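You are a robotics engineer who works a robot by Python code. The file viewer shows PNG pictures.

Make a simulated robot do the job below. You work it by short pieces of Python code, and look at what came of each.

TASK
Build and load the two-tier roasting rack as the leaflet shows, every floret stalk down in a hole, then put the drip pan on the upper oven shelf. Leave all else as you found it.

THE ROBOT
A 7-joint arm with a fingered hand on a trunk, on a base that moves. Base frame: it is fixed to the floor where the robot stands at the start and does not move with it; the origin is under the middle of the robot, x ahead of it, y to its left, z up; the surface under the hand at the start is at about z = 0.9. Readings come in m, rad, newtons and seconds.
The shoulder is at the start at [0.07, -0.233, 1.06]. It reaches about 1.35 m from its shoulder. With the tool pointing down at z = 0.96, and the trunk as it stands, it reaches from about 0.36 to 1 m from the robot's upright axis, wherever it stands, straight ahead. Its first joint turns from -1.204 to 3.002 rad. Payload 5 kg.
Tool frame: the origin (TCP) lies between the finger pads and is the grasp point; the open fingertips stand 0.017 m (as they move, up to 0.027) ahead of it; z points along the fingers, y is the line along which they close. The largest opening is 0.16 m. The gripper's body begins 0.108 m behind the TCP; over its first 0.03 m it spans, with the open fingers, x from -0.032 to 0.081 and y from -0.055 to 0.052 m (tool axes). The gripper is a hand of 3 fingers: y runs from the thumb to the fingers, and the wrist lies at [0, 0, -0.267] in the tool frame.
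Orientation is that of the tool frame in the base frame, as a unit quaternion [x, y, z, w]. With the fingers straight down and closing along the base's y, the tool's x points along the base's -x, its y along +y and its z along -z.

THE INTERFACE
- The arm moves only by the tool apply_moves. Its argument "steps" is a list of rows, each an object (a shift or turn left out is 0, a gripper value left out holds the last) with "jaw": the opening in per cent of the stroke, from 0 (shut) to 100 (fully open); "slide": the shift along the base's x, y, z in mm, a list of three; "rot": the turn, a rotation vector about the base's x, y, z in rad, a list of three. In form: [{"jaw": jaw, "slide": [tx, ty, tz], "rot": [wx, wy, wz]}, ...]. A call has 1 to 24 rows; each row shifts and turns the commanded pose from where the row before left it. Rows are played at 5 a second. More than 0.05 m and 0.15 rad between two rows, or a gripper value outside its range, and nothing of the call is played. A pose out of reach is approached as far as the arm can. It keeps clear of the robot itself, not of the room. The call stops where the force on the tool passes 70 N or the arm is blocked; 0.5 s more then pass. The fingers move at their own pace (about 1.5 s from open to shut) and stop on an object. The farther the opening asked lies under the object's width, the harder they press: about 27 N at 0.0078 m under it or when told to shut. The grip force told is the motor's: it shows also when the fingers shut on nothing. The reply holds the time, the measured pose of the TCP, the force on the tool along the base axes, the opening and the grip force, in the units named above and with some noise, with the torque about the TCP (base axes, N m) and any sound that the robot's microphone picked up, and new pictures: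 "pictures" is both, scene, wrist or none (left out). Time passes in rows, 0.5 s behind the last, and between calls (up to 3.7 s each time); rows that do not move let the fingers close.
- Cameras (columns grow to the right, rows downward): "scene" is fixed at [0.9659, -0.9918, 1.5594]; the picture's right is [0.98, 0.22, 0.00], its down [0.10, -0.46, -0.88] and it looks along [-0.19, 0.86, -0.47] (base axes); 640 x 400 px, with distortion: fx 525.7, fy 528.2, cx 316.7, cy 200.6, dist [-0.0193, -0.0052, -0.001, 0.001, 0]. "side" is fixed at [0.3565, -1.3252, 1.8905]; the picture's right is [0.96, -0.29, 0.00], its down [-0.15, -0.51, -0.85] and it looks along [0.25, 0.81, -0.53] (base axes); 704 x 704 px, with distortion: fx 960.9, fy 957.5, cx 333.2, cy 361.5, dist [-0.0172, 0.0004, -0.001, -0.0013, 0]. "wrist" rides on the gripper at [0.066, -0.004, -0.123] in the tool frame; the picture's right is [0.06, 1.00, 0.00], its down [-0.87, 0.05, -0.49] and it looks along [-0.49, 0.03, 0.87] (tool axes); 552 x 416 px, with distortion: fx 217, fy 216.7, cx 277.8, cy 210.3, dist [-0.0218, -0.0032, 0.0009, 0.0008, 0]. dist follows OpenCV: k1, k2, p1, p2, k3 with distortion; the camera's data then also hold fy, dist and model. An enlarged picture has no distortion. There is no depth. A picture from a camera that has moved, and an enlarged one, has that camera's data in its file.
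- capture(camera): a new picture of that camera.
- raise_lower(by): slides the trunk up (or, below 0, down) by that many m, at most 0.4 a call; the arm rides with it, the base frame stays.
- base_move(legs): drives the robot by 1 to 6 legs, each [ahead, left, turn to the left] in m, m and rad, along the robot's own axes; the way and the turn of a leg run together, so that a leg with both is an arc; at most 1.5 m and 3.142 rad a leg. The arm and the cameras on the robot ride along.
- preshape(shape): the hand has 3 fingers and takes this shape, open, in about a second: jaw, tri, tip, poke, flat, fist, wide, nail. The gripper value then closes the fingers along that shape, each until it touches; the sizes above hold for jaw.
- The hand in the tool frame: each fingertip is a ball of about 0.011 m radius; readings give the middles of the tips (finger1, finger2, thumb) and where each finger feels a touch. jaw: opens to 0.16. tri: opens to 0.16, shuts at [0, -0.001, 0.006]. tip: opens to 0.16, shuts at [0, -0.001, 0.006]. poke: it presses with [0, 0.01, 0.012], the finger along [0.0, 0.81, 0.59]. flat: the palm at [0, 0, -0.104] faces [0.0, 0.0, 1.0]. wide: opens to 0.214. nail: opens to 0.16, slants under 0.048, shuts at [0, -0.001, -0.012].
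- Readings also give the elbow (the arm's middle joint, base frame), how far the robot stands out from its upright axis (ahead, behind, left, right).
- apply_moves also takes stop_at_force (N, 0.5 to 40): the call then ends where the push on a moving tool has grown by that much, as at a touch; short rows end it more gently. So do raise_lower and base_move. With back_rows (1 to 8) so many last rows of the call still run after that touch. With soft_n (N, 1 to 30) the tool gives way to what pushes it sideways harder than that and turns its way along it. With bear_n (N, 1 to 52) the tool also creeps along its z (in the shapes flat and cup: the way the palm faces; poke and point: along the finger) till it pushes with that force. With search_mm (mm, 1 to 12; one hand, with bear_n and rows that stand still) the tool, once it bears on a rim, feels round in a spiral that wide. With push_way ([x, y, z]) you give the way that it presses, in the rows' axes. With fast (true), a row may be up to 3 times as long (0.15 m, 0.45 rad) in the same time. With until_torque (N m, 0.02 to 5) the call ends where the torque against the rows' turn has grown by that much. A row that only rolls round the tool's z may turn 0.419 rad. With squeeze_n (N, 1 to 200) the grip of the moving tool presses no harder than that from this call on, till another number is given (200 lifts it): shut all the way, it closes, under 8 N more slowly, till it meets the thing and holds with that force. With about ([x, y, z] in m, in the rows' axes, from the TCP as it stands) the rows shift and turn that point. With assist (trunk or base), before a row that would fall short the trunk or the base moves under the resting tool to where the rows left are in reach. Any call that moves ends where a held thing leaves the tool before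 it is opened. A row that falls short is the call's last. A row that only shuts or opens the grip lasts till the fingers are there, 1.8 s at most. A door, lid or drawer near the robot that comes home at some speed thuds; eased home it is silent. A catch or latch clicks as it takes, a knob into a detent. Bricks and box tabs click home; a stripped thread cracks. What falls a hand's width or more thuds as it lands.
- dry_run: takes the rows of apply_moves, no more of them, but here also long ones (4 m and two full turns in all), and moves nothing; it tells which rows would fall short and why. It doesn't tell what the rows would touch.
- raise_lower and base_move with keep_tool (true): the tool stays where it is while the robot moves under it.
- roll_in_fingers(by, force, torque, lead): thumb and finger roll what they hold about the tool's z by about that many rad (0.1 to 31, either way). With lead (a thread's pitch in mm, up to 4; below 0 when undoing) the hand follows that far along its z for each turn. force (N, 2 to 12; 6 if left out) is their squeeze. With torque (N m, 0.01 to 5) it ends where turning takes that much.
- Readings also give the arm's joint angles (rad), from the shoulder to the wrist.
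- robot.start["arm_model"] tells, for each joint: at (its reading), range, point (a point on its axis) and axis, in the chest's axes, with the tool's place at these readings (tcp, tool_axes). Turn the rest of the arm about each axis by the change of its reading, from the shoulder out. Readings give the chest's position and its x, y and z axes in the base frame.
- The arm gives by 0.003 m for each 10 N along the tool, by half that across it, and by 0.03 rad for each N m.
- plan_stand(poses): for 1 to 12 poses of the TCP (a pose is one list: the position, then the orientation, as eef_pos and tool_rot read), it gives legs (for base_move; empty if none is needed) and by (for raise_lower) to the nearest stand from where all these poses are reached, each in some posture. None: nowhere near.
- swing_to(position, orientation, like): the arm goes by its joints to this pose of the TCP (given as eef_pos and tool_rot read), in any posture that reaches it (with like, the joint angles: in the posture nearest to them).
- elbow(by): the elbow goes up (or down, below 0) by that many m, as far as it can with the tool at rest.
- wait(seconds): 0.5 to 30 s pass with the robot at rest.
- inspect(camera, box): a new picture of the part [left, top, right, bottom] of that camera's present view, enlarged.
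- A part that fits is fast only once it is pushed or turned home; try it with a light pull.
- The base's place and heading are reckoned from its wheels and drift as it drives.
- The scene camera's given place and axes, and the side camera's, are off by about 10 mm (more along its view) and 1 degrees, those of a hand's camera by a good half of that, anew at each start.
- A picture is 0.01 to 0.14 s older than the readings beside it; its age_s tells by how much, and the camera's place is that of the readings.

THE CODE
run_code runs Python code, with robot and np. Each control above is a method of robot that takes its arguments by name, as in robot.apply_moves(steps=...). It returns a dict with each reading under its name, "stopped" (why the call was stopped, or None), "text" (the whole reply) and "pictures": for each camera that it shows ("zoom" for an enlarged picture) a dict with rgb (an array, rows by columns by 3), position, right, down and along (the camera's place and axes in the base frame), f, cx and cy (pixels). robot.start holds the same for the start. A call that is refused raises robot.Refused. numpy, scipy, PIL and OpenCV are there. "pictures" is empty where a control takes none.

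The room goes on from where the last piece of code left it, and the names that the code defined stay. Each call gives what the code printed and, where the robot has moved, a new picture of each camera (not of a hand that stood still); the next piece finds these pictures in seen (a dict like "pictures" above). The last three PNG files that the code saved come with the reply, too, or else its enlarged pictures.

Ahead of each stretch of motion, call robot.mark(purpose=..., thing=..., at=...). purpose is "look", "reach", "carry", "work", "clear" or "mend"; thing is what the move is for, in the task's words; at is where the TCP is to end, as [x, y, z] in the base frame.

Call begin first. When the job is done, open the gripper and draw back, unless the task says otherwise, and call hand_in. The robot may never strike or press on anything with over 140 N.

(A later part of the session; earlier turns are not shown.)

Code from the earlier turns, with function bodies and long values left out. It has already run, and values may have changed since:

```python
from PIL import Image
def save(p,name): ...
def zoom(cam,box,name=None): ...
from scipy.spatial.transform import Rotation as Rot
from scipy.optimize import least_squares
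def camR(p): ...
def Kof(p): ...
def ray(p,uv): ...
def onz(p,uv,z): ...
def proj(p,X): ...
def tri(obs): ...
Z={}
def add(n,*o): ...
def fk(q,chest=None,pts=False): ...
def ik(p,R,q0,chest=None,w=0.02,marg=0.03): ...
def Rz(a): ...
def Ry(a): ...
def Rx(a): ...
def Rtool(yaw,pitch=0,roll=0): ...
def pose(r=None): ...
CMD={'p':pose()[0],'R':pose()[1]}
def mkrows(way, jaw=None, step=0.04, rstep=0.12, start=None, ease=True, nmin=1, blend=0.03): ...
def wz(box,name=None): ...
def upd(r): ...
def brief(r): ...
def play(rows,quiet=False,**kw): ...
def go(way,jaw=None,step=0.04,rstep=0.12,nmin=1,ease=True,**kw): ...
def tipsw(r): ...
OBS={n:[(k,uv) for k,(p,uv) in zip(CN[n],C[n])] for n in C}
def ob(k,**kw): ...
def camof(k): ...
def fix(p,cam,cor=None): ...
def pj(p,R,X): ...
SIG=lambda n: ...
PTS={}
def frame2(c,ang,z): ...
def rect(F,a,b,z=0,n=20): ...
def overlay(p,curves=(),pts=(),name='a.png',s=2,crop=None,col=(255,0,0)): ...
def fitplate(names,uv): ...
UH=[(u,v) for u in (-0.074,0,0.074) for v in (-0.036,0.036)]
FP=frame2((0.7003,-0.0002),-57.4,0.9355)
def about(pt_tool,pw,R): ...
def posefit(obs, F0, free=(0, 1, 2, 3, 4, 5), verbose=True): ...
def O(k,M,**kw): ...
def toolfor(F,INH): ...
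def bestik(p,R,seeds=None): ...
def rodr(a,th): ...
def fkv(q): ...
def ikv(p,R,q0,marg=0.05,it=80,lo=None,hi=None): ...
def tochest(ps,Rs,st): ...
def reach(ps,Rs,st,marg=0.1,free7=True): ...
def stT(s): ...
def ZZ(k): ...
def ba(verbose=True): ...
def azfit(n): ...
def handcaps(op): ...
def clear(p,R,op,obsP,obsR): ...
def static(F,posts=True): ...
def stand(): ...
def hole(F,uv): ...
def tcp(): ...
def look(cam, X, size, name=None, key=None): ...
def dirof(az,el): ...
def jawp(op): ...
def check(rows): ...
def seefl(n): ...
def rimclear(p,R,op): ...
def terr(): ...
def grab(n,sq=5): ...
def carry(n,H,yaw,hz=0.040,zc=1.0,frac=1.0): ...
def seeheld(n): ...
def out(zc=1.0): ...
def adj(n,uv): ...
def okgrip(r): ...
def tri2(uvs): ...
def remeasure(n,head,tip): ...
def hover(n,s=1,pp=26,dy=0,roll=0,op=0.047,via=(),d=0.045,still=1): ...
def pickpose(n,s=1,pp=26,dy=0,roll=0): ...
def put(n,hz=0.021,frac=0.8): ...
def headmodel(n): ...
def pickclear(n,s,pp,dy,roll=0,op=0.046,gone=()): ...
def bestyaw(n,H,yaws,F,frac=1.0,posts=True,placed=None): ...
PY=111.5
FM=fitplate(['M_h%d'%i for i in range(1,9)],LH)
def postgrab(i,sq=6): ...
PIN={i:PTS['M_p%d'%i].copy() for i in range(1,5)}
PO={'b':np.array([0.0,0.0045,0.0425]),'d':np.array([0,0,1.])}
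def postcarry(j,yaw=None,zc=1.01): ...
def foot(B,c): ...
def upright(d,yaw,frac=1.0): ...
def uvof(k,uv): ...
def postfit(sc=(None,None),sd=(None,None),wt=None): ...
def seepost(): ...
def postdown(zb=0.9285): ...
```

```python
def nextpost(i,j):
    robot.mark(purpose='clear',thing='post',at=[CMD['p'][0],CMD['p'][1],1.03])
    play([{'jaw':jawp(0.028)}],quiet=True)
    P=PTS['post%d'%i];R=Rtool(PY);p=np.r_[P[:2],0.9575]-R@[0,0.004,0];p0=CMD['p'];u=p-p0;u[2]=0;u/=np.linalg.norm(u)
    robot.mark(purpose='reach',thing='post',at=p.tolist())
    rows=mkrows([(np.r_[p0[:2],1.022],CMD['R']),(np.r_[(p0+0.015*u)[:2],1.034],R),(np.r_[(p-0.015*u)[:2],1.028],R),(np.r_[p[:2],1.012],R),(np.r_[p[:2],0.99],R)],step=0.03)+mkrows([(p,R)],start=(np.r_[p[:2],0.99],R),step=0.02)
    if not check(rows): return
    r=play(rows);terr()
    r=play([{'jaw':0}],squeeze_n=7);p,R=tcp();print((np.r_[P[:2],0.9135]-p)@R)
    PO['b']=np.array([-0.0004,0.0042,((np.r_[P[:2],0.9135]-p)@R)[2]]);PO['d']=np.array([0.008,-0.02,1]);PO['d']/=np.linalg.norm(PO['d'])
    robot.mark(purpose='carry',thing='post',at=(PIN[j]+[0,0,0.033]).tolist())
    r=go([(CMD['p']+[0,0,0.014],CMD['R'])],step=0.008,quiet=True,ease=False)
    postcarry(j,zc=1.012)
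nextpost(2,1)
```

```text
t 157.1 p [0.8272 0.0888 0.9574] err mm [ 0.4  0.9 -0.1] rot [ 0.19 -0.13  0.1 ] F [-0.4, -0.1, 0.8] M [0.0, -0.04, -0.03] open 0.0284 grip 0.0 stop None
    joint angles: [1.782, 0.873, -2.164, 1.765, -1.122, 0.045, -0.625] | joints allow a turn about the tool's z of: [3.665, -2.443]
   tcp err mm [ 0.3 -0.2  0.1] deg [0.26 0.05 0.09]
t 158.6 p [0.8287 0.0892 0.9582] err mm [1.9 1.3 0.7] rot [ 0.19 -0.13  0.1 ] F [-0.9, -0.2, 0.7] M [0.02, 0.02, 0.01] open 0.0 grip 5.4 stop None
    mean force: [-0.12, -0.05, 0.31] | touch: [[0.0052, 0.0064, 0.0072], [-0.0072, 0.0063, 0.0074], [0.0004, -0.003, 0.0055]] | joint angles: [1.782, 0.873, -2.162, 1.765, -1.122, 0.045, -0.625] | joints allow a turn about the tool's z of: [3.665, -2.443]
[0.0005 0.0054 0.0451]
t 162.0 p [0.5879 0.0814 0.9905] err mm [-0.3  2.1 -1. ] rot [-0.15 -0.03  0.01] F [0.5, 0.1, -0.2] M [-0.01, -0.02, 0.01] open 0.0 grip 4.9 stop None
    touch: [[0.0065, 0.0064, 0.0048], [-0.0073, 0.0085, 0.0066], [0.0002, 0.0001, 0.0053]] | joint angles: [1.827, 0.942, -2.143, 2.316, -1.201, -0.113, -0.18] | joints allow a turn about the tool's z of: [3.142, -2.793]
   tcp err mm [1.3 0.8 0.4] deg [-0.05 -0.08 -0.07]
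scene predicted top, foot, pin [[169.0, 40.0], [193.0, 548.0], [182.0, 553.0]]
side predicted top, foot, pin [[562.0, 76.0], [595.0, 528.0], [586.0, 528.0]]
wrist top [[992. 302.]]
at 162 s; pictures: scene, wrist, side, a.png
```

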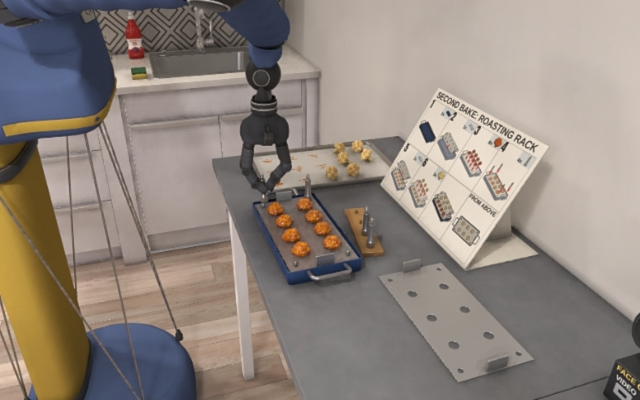

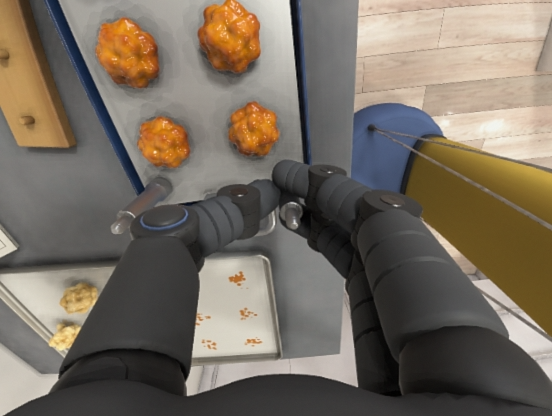

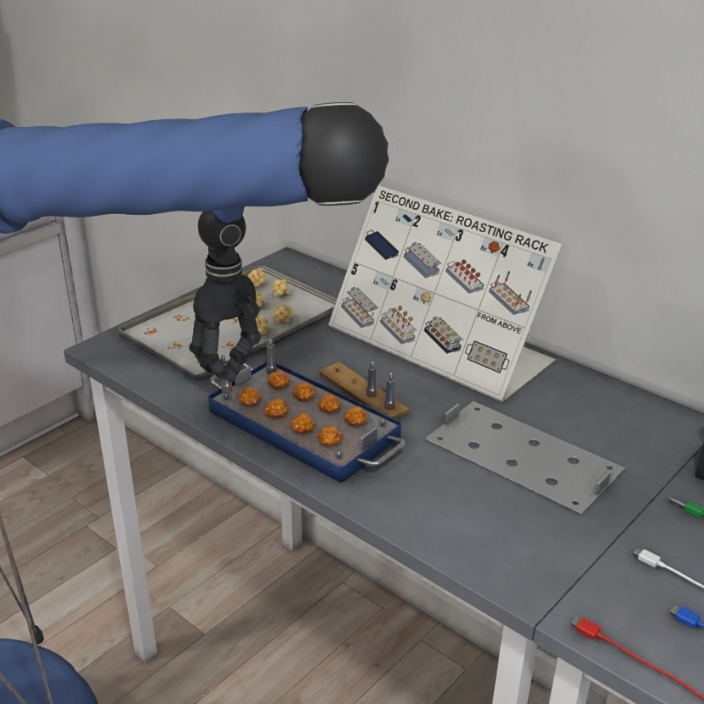

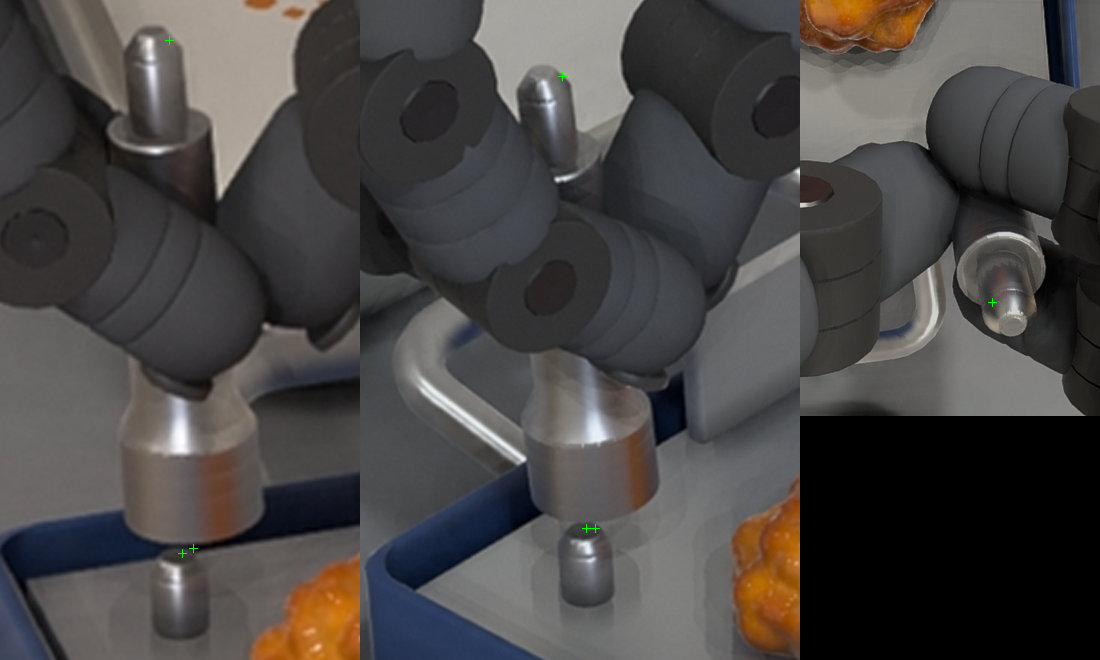

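```python
def postdown(zb=0.9280):
    p,R=tcp();w=R@PO['d'];ax=np.cross(w,[0,0,-1]);dR=Rot.from_rotvec(ax).as_matrix() if np.linalg.norm(ax)>0.025 else np.eye(3)
    B=p+dR@R@PO['b'];d=np.r_[PIN[PO['j']][:2]-B[:2],0];z1=min(0.9445-B[2],0)
    r=go([(CMD['p']+d+[0,0,z1],dR@CMD['R'])],nmin=2,quiet=True)
    p,R=tcp();B=p+R@PO['b'];d=np.r_[PIN[PO['j']][:2]-B[:2],0];print('left to pin',np.round(d*1000,1),B[2])
    if np.linalg.norm(d)<0.001: d=d*0.5
    r=go([(CMD['p']+d+[0,0,-0.002],CMD['R']),(CMD['p']+d+[0,0,zb-B[2]],CMD['R'])],step=0.004,stop_at_force=2.5)
    p,R=tcp();B=p+R@PO['b'];print('foot',B,np.round((PIN[PO['j']]-B)*1000,1));return 'snap' in r['text']
postfit(((152,33),(196,542)),((542,72),(597,522)),(1013,322))
if postdown(): nextpost(3,4)
else: seepost()
```

```text
foot [0.5849 0.0794 0.9475] to pin mm [-1.7 -1.2 -6.4] tilt [ 2.6 -0.4] in tool [-0.0007  0.0037  0.0445] [ 0.0292 -0.0581  0.9979] res [-0.2 -0.7  0.2  0.3 -0.2  0.2 -0.2 -0.  -0.9 -1. ]
left to pin [ 0.4 -0.8  0. ] 0.9441267838331536
t 164.7 p [0.5892 0.0788 0.9728] err mm [0.5 1.3 0.7] rot [ 0.15 -0.14  0.03] F [-1.2, 2.1, 0.8] M [0.01, 0.01, -0.03] open 0.0 grip 5.8 stop stopped in row 6: the force on the tool changed by as much as was asked; the commanded pose now lies on the row's line, as far along as the tool got
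    touch: [[0.0056, 0.0058, 0.0035], [-0.0075, 0.0107, 0.0062], [0.0013, 0.0004, 0.0045]] | joint angles: [1.792, 0.96, -2.143, 2.278, -1.173, -0.091, -0.237] | joints allow a turn about the tool's z of: [3.142, -2.793] | heard: snap | stopped in row 6: the force on the tool changed by as much as was asked; the commanded pose now lies on the row's line, as far along as the tool got
foot [0.5824 0.0783 0.9294] [ 0.8 -0.1 11.8]
t 169.5 p [0.8455 0.0399 0.9579] err mm [ 0.4 -1.7  0.4] rot [-0.19  0.13 -0.06] F [0.1, 0.5, 0.5] M [0.0, 0.02, 0.04] open 0.0287 grip 0.0 stop None
    joint angles: [1.805, 0.937, -2.176, 1.745, -1.141, 0.059, -0.707] | joints allow a turn about the tool's z of: [3.84, -2.269]
   tcp err mm [ 2.6 -1.8  1.3] deg [-0.05  0.13 -0.  ]
t 171.0 p [0.8456 0.0395 0.9588] err mm [ 0.5 -2.1  1.3] rot [-0.09  0.06 -0.06] F [-0.3, 0.8, 0.9] M [0.0, 0.04, -0.04] open 0.0036 grip 6.7 stop None
    mean force: [-0.11, -0.17, 0.24] | touch: [-, [-0.0085, 0.0065, 0.0058], [0.0005, -0.0033, 0.004]] | joint angles: [1.805, 0.937, -2.176, 1.745, -1.14, 0.059, -0.707] | joints allow a turn about the tool's z of: [3.84, -2.269]
[-0.0027  0.0051  0.0448]
t 174.5 p [ 0.7301 -0.1401  0.9915] err mm [ 0.4 -1.3  0.3] rot [-0.41  0.01 -0.05] F [0.3, 0.3, 0.0] M [0.02, -0.02, 0.03] open 0.0032 grip 7.1 stop None
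    touch: [[0.0049, 0.0059, 0.004], [-0.0085, 0.0074, 0.0066], [-0.0011, -0.0022, 0.0042]] | joint angles: [1.93, 1.351, -2.192, 2.04, -1.311, -0.042, -0.827] | joints allow a turn about the tool's z of: [3.84, -2.094]
   tcp err mm [ 0.9 -1.7  0.1] deg [-0.26  0.04 -0.12]
scene predicted top, foot, pin [[179.0, -3.0], [186.0, 588.0], [183.0, 570.0]]
side predicted top, foot, pin [[582.0, 62.0], [580.0, 544.0], [570.0, 527.0]]
wrist top [[992. 303.]]
at 174 s; pictures: scene, wrist, side, a.png
```

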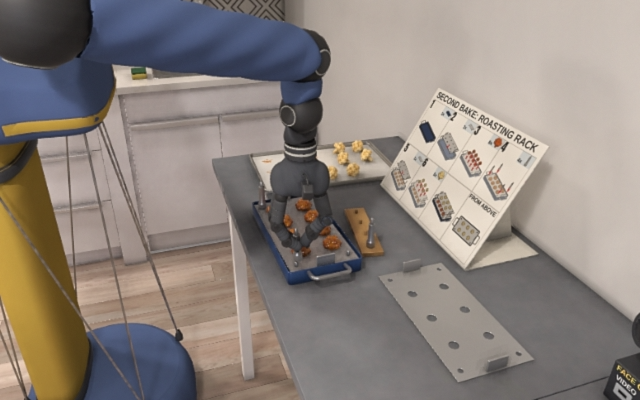

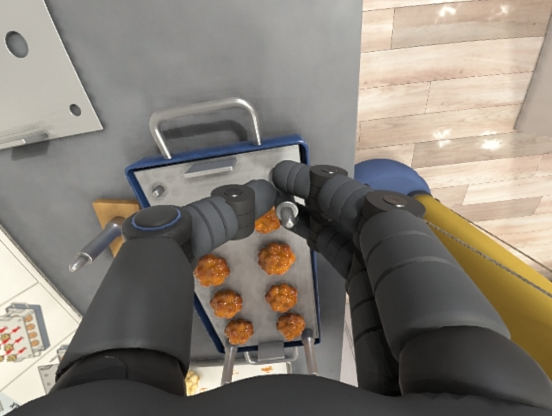

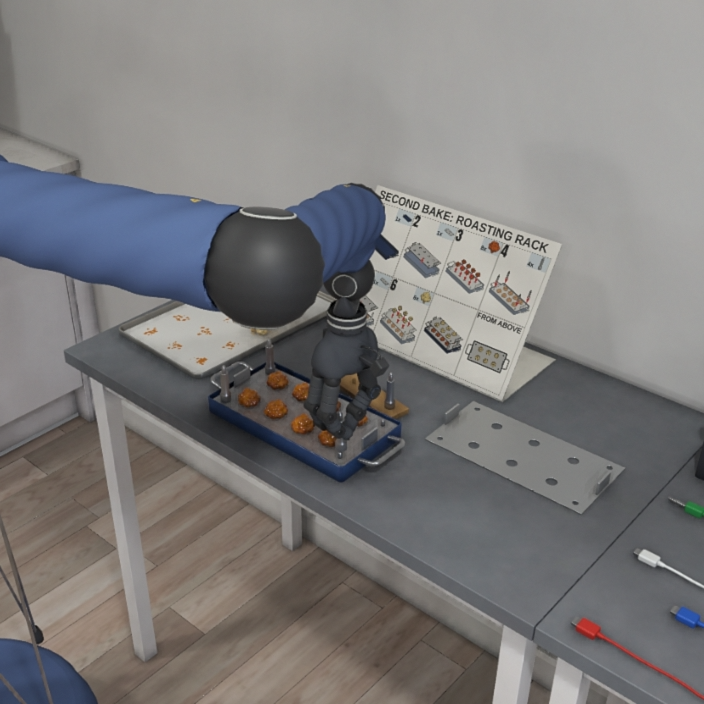

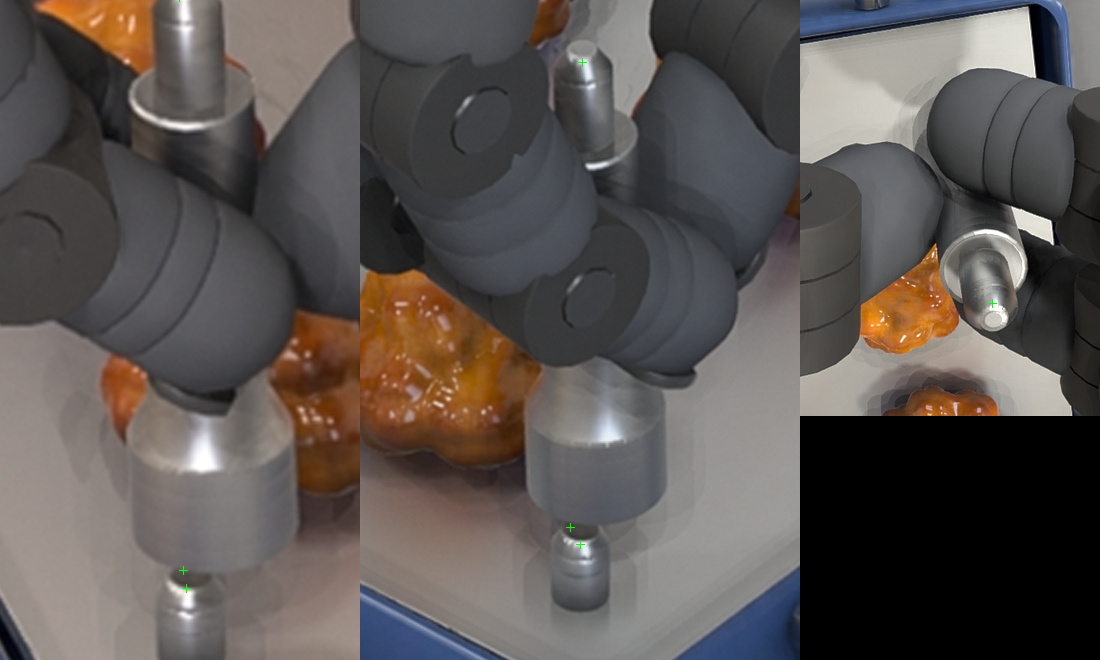

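```python
def pinfit(a,b):
    j=PO['j'];P0=PIN[j].copy();cs={'sc_t':ZZ('sc_t'),'side_t':ZZ('side_t')}
    def fn(x):
        res=list((x-P0)/[0.003,0.003,0.0005])
        for k,uv in zip(cs,(a,b)): res+=list((proj(cs[k],x)[0]-uvof(k,uv))*np.linalg.norm(x-cs[k]['position'])/cs[k]['f']/0.0004)
        return res
    PIN[j]=least_squares(fn,P0,x_scale=0.001).x;print('pin moved',np.round((PIN[j]-P0)*1000,1));return PIN[j]-P0
dp=pinfit((191,578),(580,533));PIN[3][:2]+=dp[:2]
postfit((None,(216,573)),((583,48),(597,525)),(993,319))
if postdown(): nextpost(4,3)
else: seepost()
```

```text
pin moved [ 1.2 -1.2 -0.1]
foot [ 0.7285 -0.1403  0.9481] to pin mm [-2.7 -0.9 -7.3] tilt [2.  0.1] in tool [-0.0007  0.0009  0.0432] [ 0.016  -0.056   0.9983] res [-0.3 -0.  -0.4  0.   0.3 -0.2 -0.8 -0.8]
left to pin [-0.8 -0.3  0. ] 0.9442828658756105
t 177.0 p [ 0.73   -0.1413  0.9727] err mm [ 1.9 -1.5  1.5] rot [-0.23 -0.03 -0.05] F [1.0, -0.3, -0.4] M [0.01, -0.02, 0.0] open 0.0029 grip 7.1 stop stopped in row 6: the force on the tool changed by as much as was asked; the commanded pose now lies on the row's line, as far along as the tool got
    touch: [[0.006, 0.0054, 0.003], [-0.0076, 0.0078, 0.0062], [-0.0017, -0.0016, 0.0054]] | joint angles: [1.894, 1.333, -2.196, 2.007, -1.288, -0.021, -0.843] | joints allow a turn about the tool's z of: [3.84, -2.094] | heard: snap | stopped in row 6: the force on the tool changed by as much as was asked; the commanded pose now lies on the row's line, as far along as the tool got
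foot [ 0.7258 -0.1416  0.9298] [ 0.1  0.4 11. ]
t 181.2 p [ 0.861  -0.0026  0.9599] err mm [-2.7  1.7  2.4] rot [0.13 0.19 0.1 ] F [-0.1, 0.5, -0.6] M [0.03, -0.02, -0.04] open 0.0287 grip 0.0 stop None
    joint angles: [1.777, 1.005, -2.133, 1.709, -1.173, 0.054, -0.803] | joints allow a turn about the tool's z of: [3.84, -2.269]
   tcp err mm [-0.4 -0.7  2.3] deg [ 0.13  0.34 -0.1 ]
t 182.7 p [ 0.8612 -0.0025  0.9598] err mm [-2.5  1.8  2.3] rot [0.13 0.19 0.1 ] F [0.2, 0.1, 0.1] M [-0.02, -0.02, -0.02] open 0.002 grip 5.1 stop None
    mean force: [0.06, 0.02, 0.11] | touch: [[0.0066, 0.0083, 0.006], [-0.0061, 0.0069, 0.0054], [0.0016, -0.0023, 0.0043]] | joint angles: [1.777, 1.005, -2.133, 1.709, -1.171, 0.054, -0.803] | joints allow a turn about the tool's z of: [3.84, -2.269]
[-0.0002  0.0035  0.0462]
t 185.4 p [ 0.8253 -0.0783  0.9936] err mm [-2.5 -1.   1. ] rot [ 0.07  0.1  -0.06] F [-0.1, 0.2, -0.2] M [0.0, 0.01, -0.02] open 0.0015 grip 5.1 stop None
    touch: [[0.0074, 0.0093, 0.0061], [-0.0059, 0.0076, 0.0049], [0.0012, -0.0012, 0.0049]] | joint angles: [1.869, 1.157, -2.159, 1.819, -1.25, 0.054, -0.853] | joints allow a turn about the tool's z of: [3.84, -2.094]
   tcp err mm [-1.8 -2.2  0.3] deg [-0.03  0.23 -0.13]
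scene predicted top, foot, pin [[198.0, 5.0], [172.0, 579.0], [192.0, 563.0]]
side predicted top, foot, pin [[592.0, 69.0], [574.0, 535.0], [583.0, 515.0]]
wrist top [[992. 298.]]
at 185 s; pictures: scene, wrist, side, a.png
```

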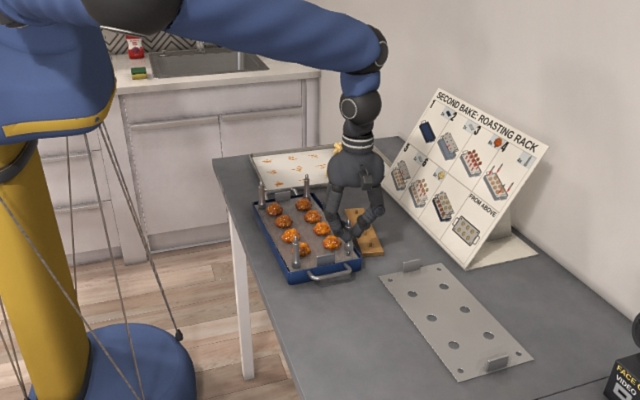

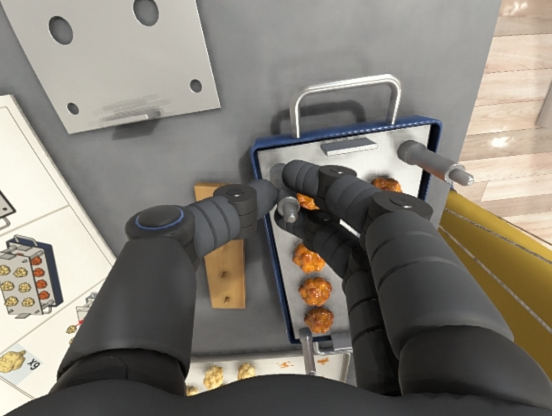

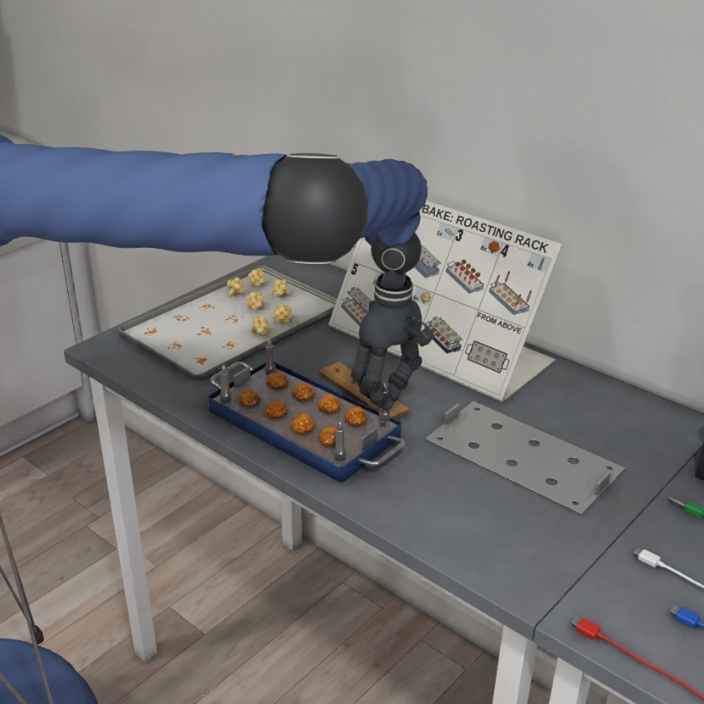

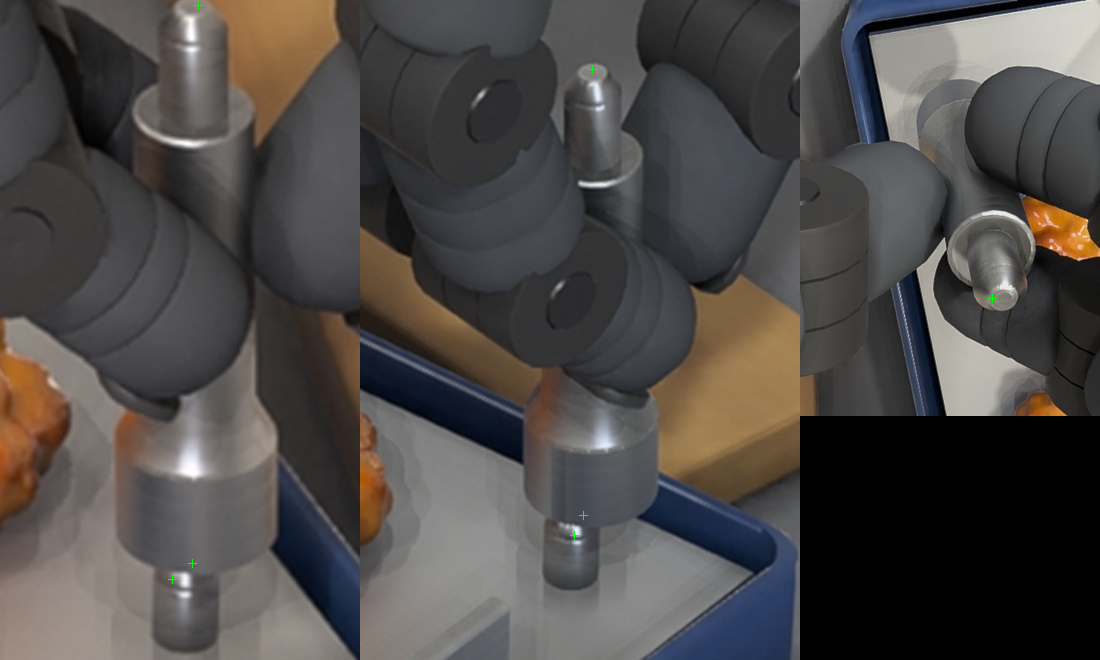

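```python
dp=pinfit((188,561),(572,514))
postfit(((194,3),(196,574)),((592,72),(591,527)),(1005,297))
ok=postdown();print(ok)
if not ok: seepost()
else:
    robot.mark(purpose='clear',thing='post',at=[CMD['p'][0],CMD['p'][1],1.03])
    play([{'jaw':jawp(0.028)}],quiet=True);r=go([(np.r_[CMD['p'][:2],1.035],Rtool(PY))],step=0.03)
    look('side',FM[0]+[0,0,0.02],0.38,'a.png','side_r');look('scene',FM[0]+[0,0,0.02],0.24,'b.png','sc_r')
```

```text
pin moved [-0.9  1.  -0.3]
foot [ 0.8234 -0.0803  0.9476] to pin mm [-1.6  2.9 -6.3] tilt [2.3 1.3] in tool [0.0003 0.0016 0.0453] [ 0.0024 -0.0692  0.9976] res [-0.4  0.5 -0.3  0.3 -0.  -0.5  0.1 -0.4 -0.8 -0.4]
left to pin [-0.4 -2.1  0. ] 0.9463189567088984
t 188.0 p [ 0.8261 -0.0761  0.9749] err mm [-1.5 -0.5  3.9] rot [ 0.21 -0.    0.05] F [-1.0, 1.2, 0.2] M [0.0, -0.01, 0.0] open 0.0023 grip 5.7 stop stopped in row 6: the force on the tool changed by as much as was asked; the commanded pose now lies on the row's line, as far along as the tool got
    touch: [[0.0065, 0.0084, 0.0066], [-0.0063, 0.0063, 0.0049], [-0.0002, -0.0011, 0.0049]] | joint angles: [1.831, 1.119, -2.159, 1.773, -1.25, 0.08, -0.86] | joints allow a turn about the tool's z of: [3.84, -2.094] | heard: snap | stopped in row 6: the force on the tool changed by as much as was asked; the commanded pose now lies on the row's line, as far along as the tool got
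foot [ 0.8234 -0.077   0.9295] [-1.6 -0.5 11.8]
True
t 190.1 p [ 0.826  -0.0736  1.034 ] err mm [-0.1  2.5 -1. ] rot [-0.16  0.38 -0.06] F [0.3, 0.4, -0.1] M [-0.01, -0.02, -0.02] open 0.0287 grip 0.1 stop None
    joint angles: [1.904, 1.168, -2.11, 1.847, -1.321, 0.059, -0.834] | joints allow a turn about the tool's z of: [3.84, -2.094]
at 190 s; pictures: scene, wrist, side, a.png, b.png
```

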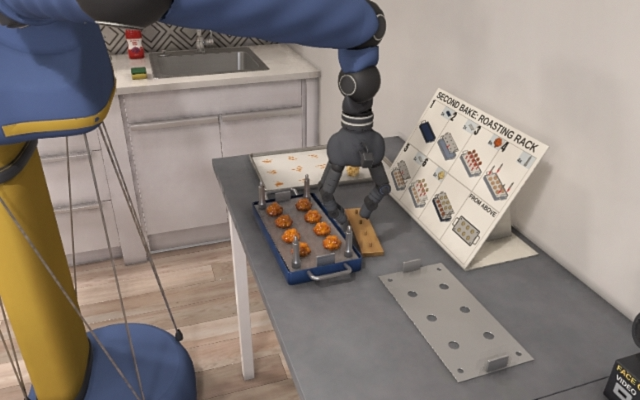

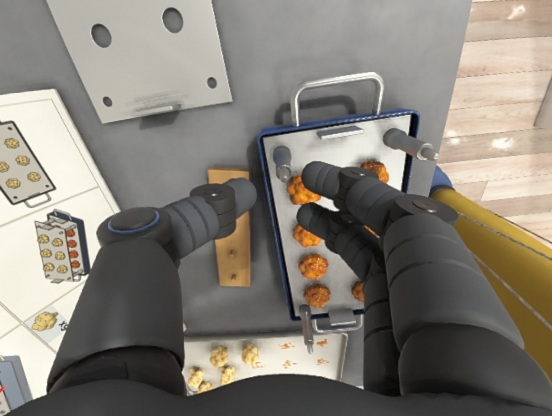

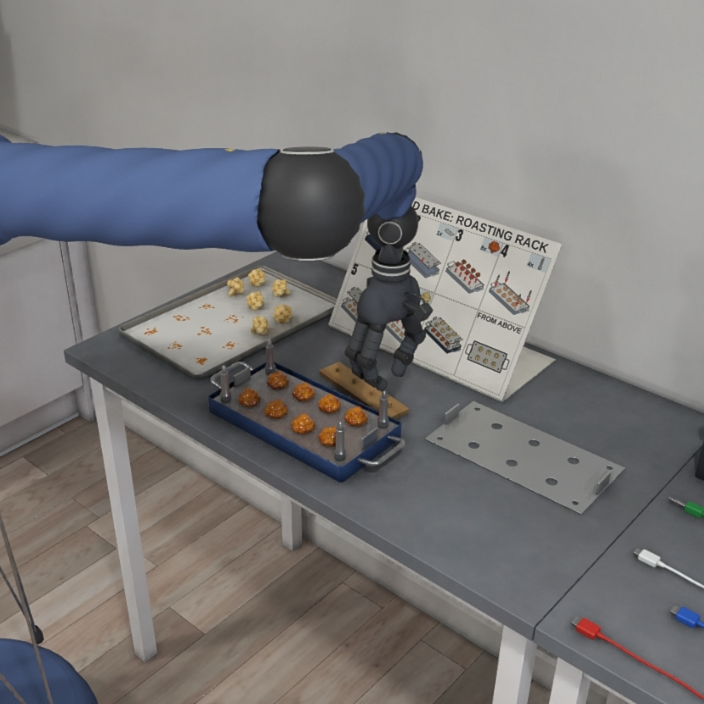

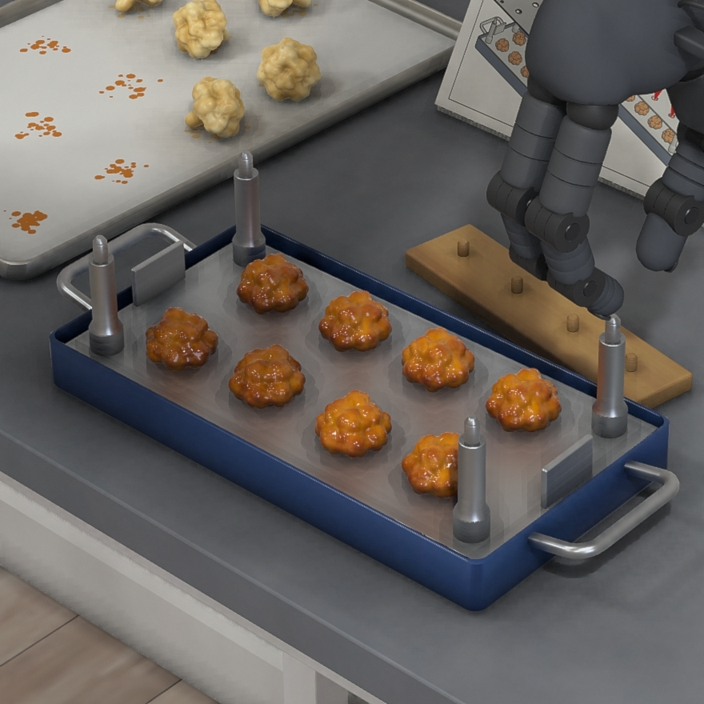

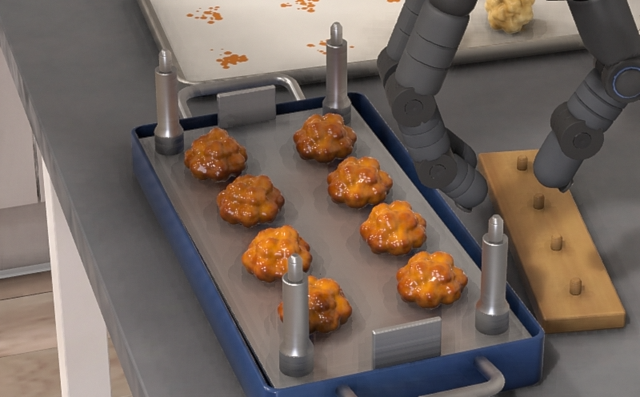

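```python
Z['w10a']=wz([250,55,450,205],'a.png');Z['w10b']=wz([40,0,240,150],'b.png');Z['w10c']=wz([265,270,375,360])
for k in('w10a','w10b','w10c'): Z[k]['stand']=1
ob('side_r',T1=(100,238),T2=(246,154),T3=(613,317),T4=(472,420));ob('sc_r',T1=(165,52),T2=(336,24),T3=(496,218),T4=(295,258))
look('scene',FP[0]+FP[1]@[0.18,0,0],0.08,'c.png','sc_hd')
for n in('T1','T2','T3','T4'): X=tri([(ZZ(k),uv) for k,uv in OBS[n]])[0];print(n,X,proj(ZZ('w10a'),X),proj(ZZ('w10c'),X))
print({n:proj(ZZ('w10b'),PTS[n])[0].round(1).tolist() for n in('U_s1','U_s2','U_h1','U_h2','U_c1','U_c2')})
```

```text
T1 [0.5816 0.0747 1.0006] [[391.5994 790.7422]] [[615.5271 336.0163]]
T2 [0.6776 0.1375 1.0017] [[163.4045 815.3404]] [[230.3917 377.5318]]
T3 [ 0.822  -0.0771  1.0011] [[ 90.6692 342.5616]] [[ 107.6331 -420.3992]]
T4 [ 0.7258 -0.1413  1.    ] [[495.22   279.2751]] [[ 790.4124 -527.2109]]
{'U_s1': [474.6, 245.6], 'U_s2': [207.4, 291.7], 'U_h1': [371.4, 79.9], 'U_h2': [185.4, 115.2], 'U_c1': [524.9, 292.3], 'U_c2': [194.4, 343.6]}
at 190 s; pictures: a.png, b.png, c.png
```

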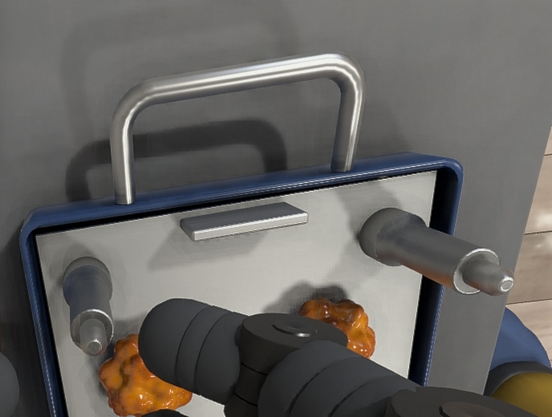

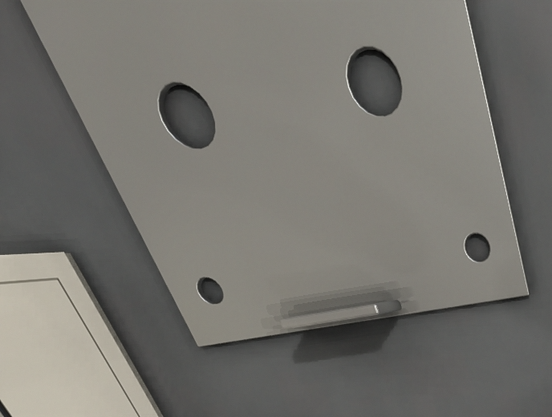

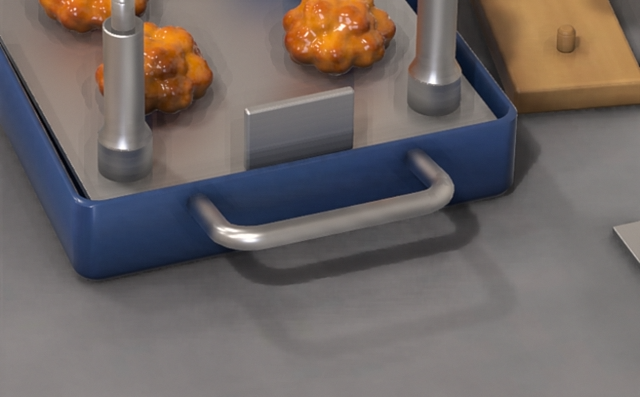

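```python
ob('w10a',T3=(94,346),T4=(505,283));ob('w10b',U_s1=(477,247),U_s2=(210,290),U_h1=(374,81),U_h2=(187,115),U_c1=(528,295),U_c2=(200,346))
ba()
FU=fitplate(['U_h%d'%i for i in range(1,7)]+['U_s%d'%i for i in range(1,5)],[(u*1.005,v*0.997) for u,v in UH]+[(-.1297,-.058),(-.1297,.058),(.1297,.058),(.1297,-.058)])
PC=np.array([PTS['P_c%d'%i] for i in range(1,5)]);d=PC[3]+PC[2]-PC[0]-PC[1];FP=frame2(PC.mean(0),np.degrees(np.arctan2(d[1],d[0])),PC[:,2].mean());print(FP[0],np.degrees(np.arctan2(d[1],d[0])))
for n in('T1','T2','T3','T4'): print(n,PTS[n],(PTS[n]-FP[0])@FP[1])
def linefit(obs):
    def fn(x):
        res=[]
        for k,uv in obs:
            o,v=ray(ZZ(k),uv);a=FP[0]+FP[1]@[x[0],0,0];a[2]=x[1];n=np.cross(v,FP[1][:,1]);res.append((a-o)@n/np.linalg.norm(n)*1000)
        return res
    s=least_squares(fn,[0.19,0.927],x_scale=0.001);print(s.x,s.fun.round(1));return s.x
linefit([('w10a',(180,87)),('w10a',(300,67)),('sc_hd',(270,234)),('sc_hd',(410,205)),('side_r',(600,541)),('side_r',(660,500))])
for uv in[(125,190),(343,160)]: print((onz(ZZ('w10a'),uv,0.927)-FP[0])@FP[1])
print('U in pan frame',(FU[0]-FP[0])@FP[1],(onz(ZZ('w10b'),(335,318),FU[0][2]+0.025)-FU[0])@FU[1])
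overlay(ZZ('w10a'),[rect(FP,0.156,0.081)],name='a.png',s=1)
```

```text
side [ 0.0003 -0.011   0.0011 -0.01   -0.0004  0.0009] [0.0032 0.0034 0.0025 0.002  0.0018 0.0015]
scene [-0.0034 -0.0023  0.     -0.0097 -0.0043 -0.0074] [0.0024 0.0021 0.0022 0.0017 0.0019 0.002 ]
wrist [-0.0011  0.0051 -0.0019 -0.0033  0.0074  0.0066] [0.0006 0.0006 0.0006 0.0011 0.0013 0.0011]
{0: array([0.0004, 0.0012, 0.0018]), 1: array([0., 0., 0.])} [0.0004 0.0006 0.0013]
rms 0.44023696929389905 [('L_c1', 'side_pl', [0.3, -3.2]), ('post1', 'w4', [-1.8, 2.8]), ('post2', 'w4', [1.4, 1.6])]
[  1.0331  -0.1862 -57.3511   1.0019] 0.0010529054034157659 0.9036573866091494
[0.7014 0.0009 0.9352] -57.30578946738446
T1 [0.5809 0.0752 1.0008] [-0.1276 -0.0613  0.0656]
T2 [0.6771 0.1378 1.0014] [-0.1284  0.0535  0.0662]
T3 [ 0.8208 -0.0768  1.001 ] [0.1298 0.0585 0.0659]
T4 [ 0.7241 -0.1418  1.0012] [ 0.1323 -0.058   0.066 ]
[0.1915 0.9355] [ 0.2 -0.2  0.2 -0.1  1.  -1.1]
[ 0.1607  0.0395 -0.0082]
[ 0.1599 -0.0414 -0.0082]
U in pan frame [ 0.3366  0.1781 -0.0315] [-0.1469 -0.0022  0.025 ]
at 190 s; pictures: a.png
```

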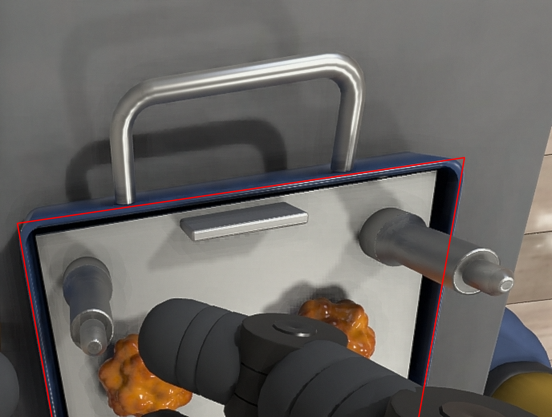

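```python
UY=32.65;tab=FU[0]+FU[1]@[-0.146,-0.0005,0.017];G=tab+[0,0,0.006];RU=Rtool(UY)
robot.mark(purpose='reach',thing='tab of the upper rack plate',at=G.tolist())
rows=mkrows([(np.r_[CMD['p'][:2]*0.6+G[:2]*0.4,1.035],Rtool(75)),(G+[0,0,0.06],RU)],step=0.035,rstep=0.14)+mkrows([(G,RU)],start=(G+[0,0,0.06],RU),step=0.02)
if check(rows):
    r=play(rows);terr()
    r=play([{'jaw':0},{}],squeeze_n=200);print(r['fingertips'])
    look('wrist',tab,0.08,'a.png')
```

```text
t 193.7 p [ 0.953  -0.0622  0.9278] err mm [-0.9  1.3  1.1] rot [0.2  0.54 0.12] F [-0.5, 0.1, -0.4] M [-0.01, 0.01, 0.0] open 0.0289 grip 0.0 stop None
    joint angles: [1.67, 0.993, -2.059, 1.426, -1.176, 0.112, 0.33] | joints allow a turn about the tool's z of: [2.793, -3.491]
   tcp err mm [-0.8  1.2  1.2] deg [0.29 0.36 0.03]
t 196.2 p [ 0.9529 -0.0625  0.9283] err mm [-1.   1.   1.6] rot [0.34 0.46 0.12] F [0.6, -0.1, -0.1] M [0.06, -0.01, 0.08] open 0.002 grip 26.8 stop None
    mean force: [0.05, 0.16, 0.04] | touch: [[0.0145, 0.0004, 0.0053], [-0.0157, 0.0003, 0.0053], [-0.0001, -0.0044, 0.0041]] | joint angles: [1.672, 0.995, -2.058, 1.429, -1.176, 0.112, 0.33] | joints allow a turn about the tool's z of: [2.793, -3.491]
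[[0.0149, 0.0079, 0.0052], [-0.0144, 0.007, 0.0059], [0.0002, -0.0133, 0.0039]]
at 196 s; pictures: scene, wrist, side, a.png
```

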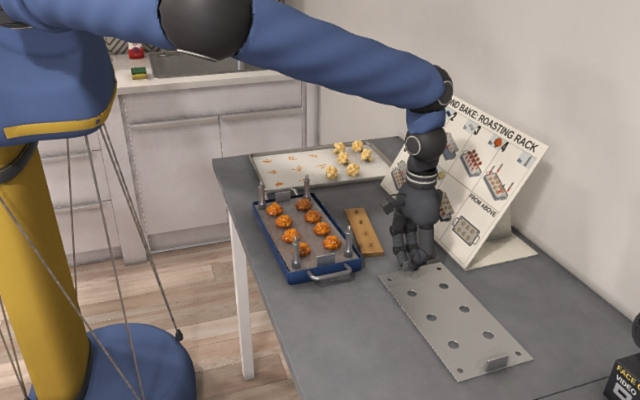

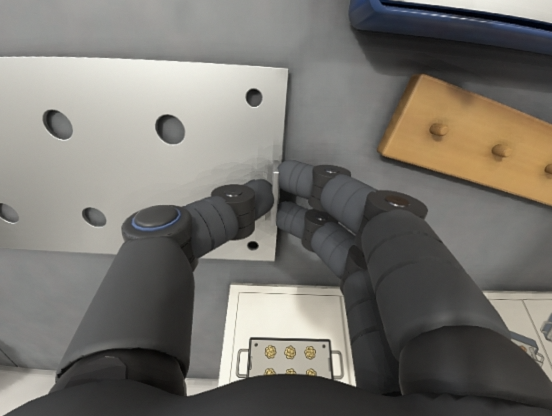

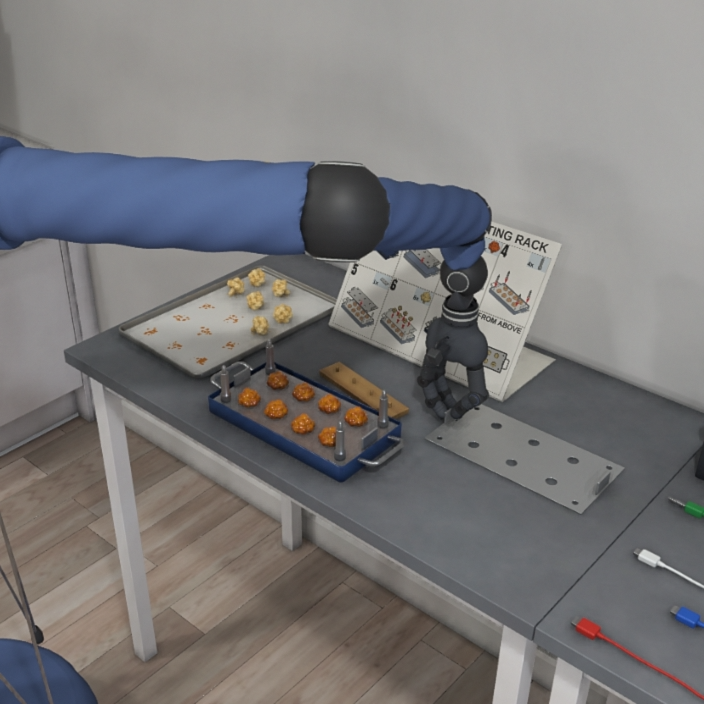

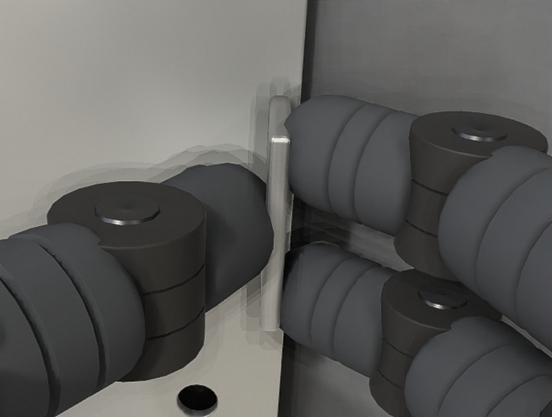

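```python
def PF(u,v,z): X=FP[0]+FP[1]@[u,v,0];X[2]=z;return X
g0=(CMD['p']-FP[0])@FP[1];print(g0)
RU2=Rtool(UY,0,-4)
robot.mark(purpose='carry',thing='upper rack plate',at=PF(0.181,0,0.969).tolist())
r=go([(PF(g0[0]+0.003,g0[1],0.955),Rtool(UY,0,-3)),(PF(0.197,g0[1]-0.02,0.976),RU2),(PF(0.197,0.10,0.977),RU2)],step=0.014);print(r['fingertips'])
look('side',PF(0.32,0.1,0.92),0.4,'a.png');look('wrist',CMD['p'],0.08,'b.png')
```

```text
[ 0.1906  0.1777 -0.0085]
t 199.3 p [ 0.8921 -0.1098  0.9782] err mm [0.1 1.1 1.2] rot [ 0.17  0.44 -0.09] F [0.5, 0.4, -2.6] M [0.12, 0.02, 0.09] open 0.0019 grip 26.5 stop None
    touch: [[0.0152, -0.0004, 0.006], [-0.0146, 0.0004, 0.0072], [-0.0006, -0.0048, 0.0033]] | joint angles: [1.787, 1.162, -2.063, 1.611, -1.253, 0.14, 0.335] | joints allow a turn about the tool's z of: [2.618, -3.316]
[[0.0148, 0.008, 0.0043], [-0.0144, 0.007, 0.0059], [0.0002, -0.0133, 0.0039]]
at 199 s; pictures: scene, wrist, side, a.png, b.png
```

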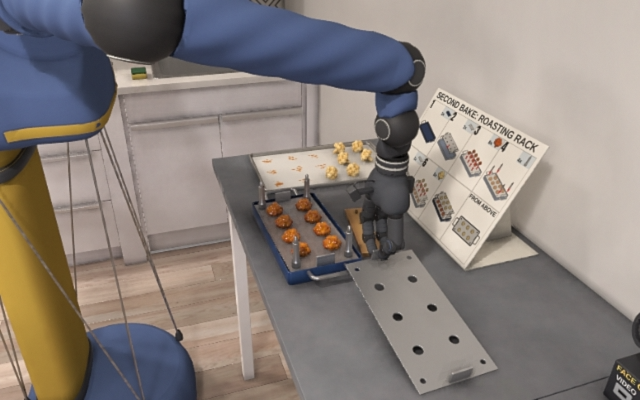

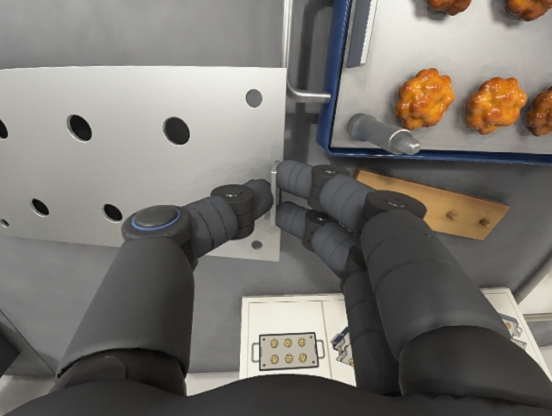

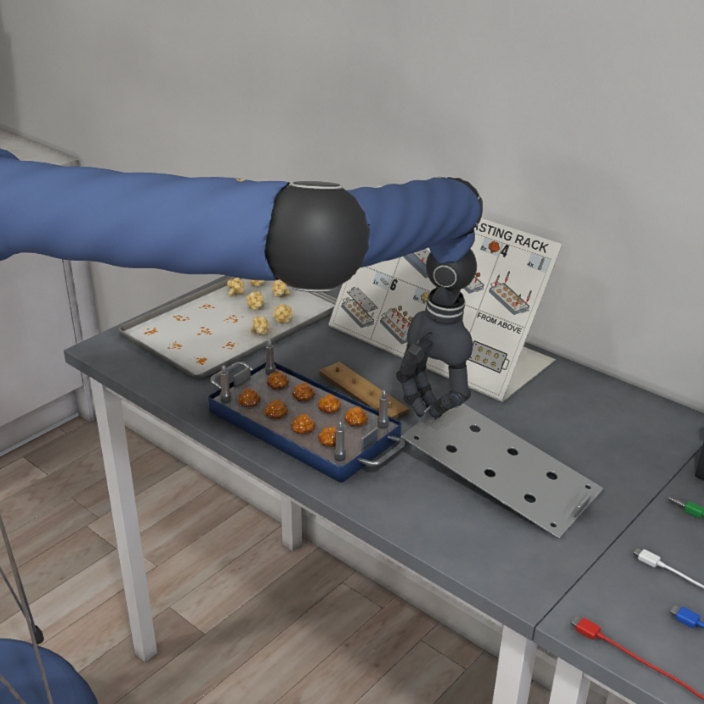

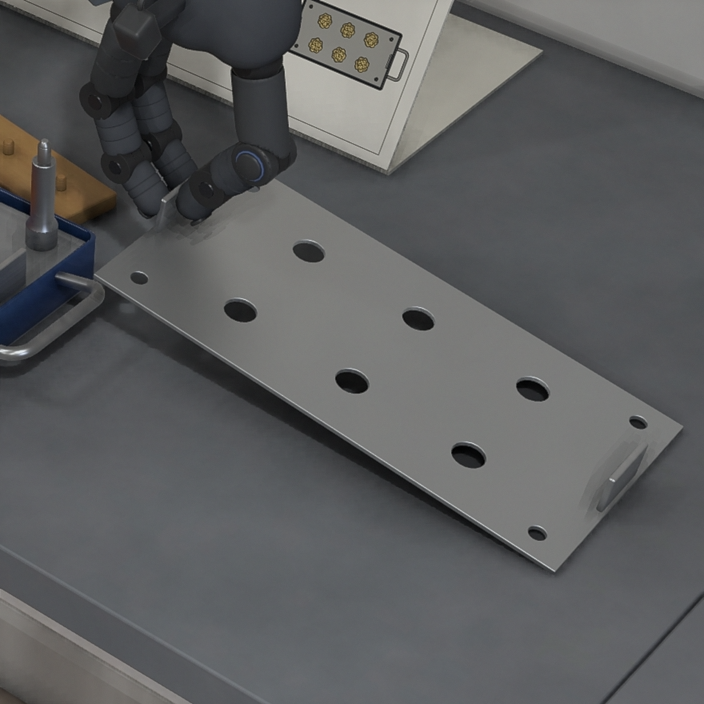

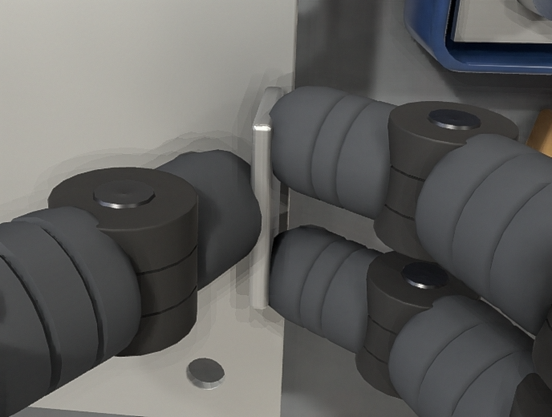

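```python
r=go([(PF(0.197,0.015,0.977),RU2),(PF(0.190,0.001,0.977),RU2),(PF(0.180,0,0.977),RU2)],step=0.016,quiet=True)
r=go([(PF(0.1795,0,0.9665),RU2)],step=0.004,stop_at_force=2.5);terr()
look('side',PF(0.28,0.0,0.92),0.4,'a.png','side_t');look('scene',PF(0.19,0.0,0.94),0.08,'b.png','sc_t')
```

```text
t 202.4 p [ 0.7977 -0.1487  0.9655] err mm [-0.7  1.5 -1. ] rot [ 0.26  0.11 -0.24] F [-0.5, 0.7, -2.4] M [0.03, 0.05, 0.05] open 0.0014 grip 26.8 stop None
    touch: [[0.0157, 0.0003, 0.0063], [-0.015, 0.0007, 0.0059], [0.0004, -0.0038, 0.0041]] | joint angles: [1.815, 1.328, -2.093, 1.847, -1.255, 0.044, 0.394] | joints allow a turn about the tool's z of: [2.618, -3.316]
   tcp err mm [-1.5  0.3  0.4] deg [ 0.27  0.21 -0.34]
at 202 s; pictures: scene, wrist, side, a.png, b.png
```

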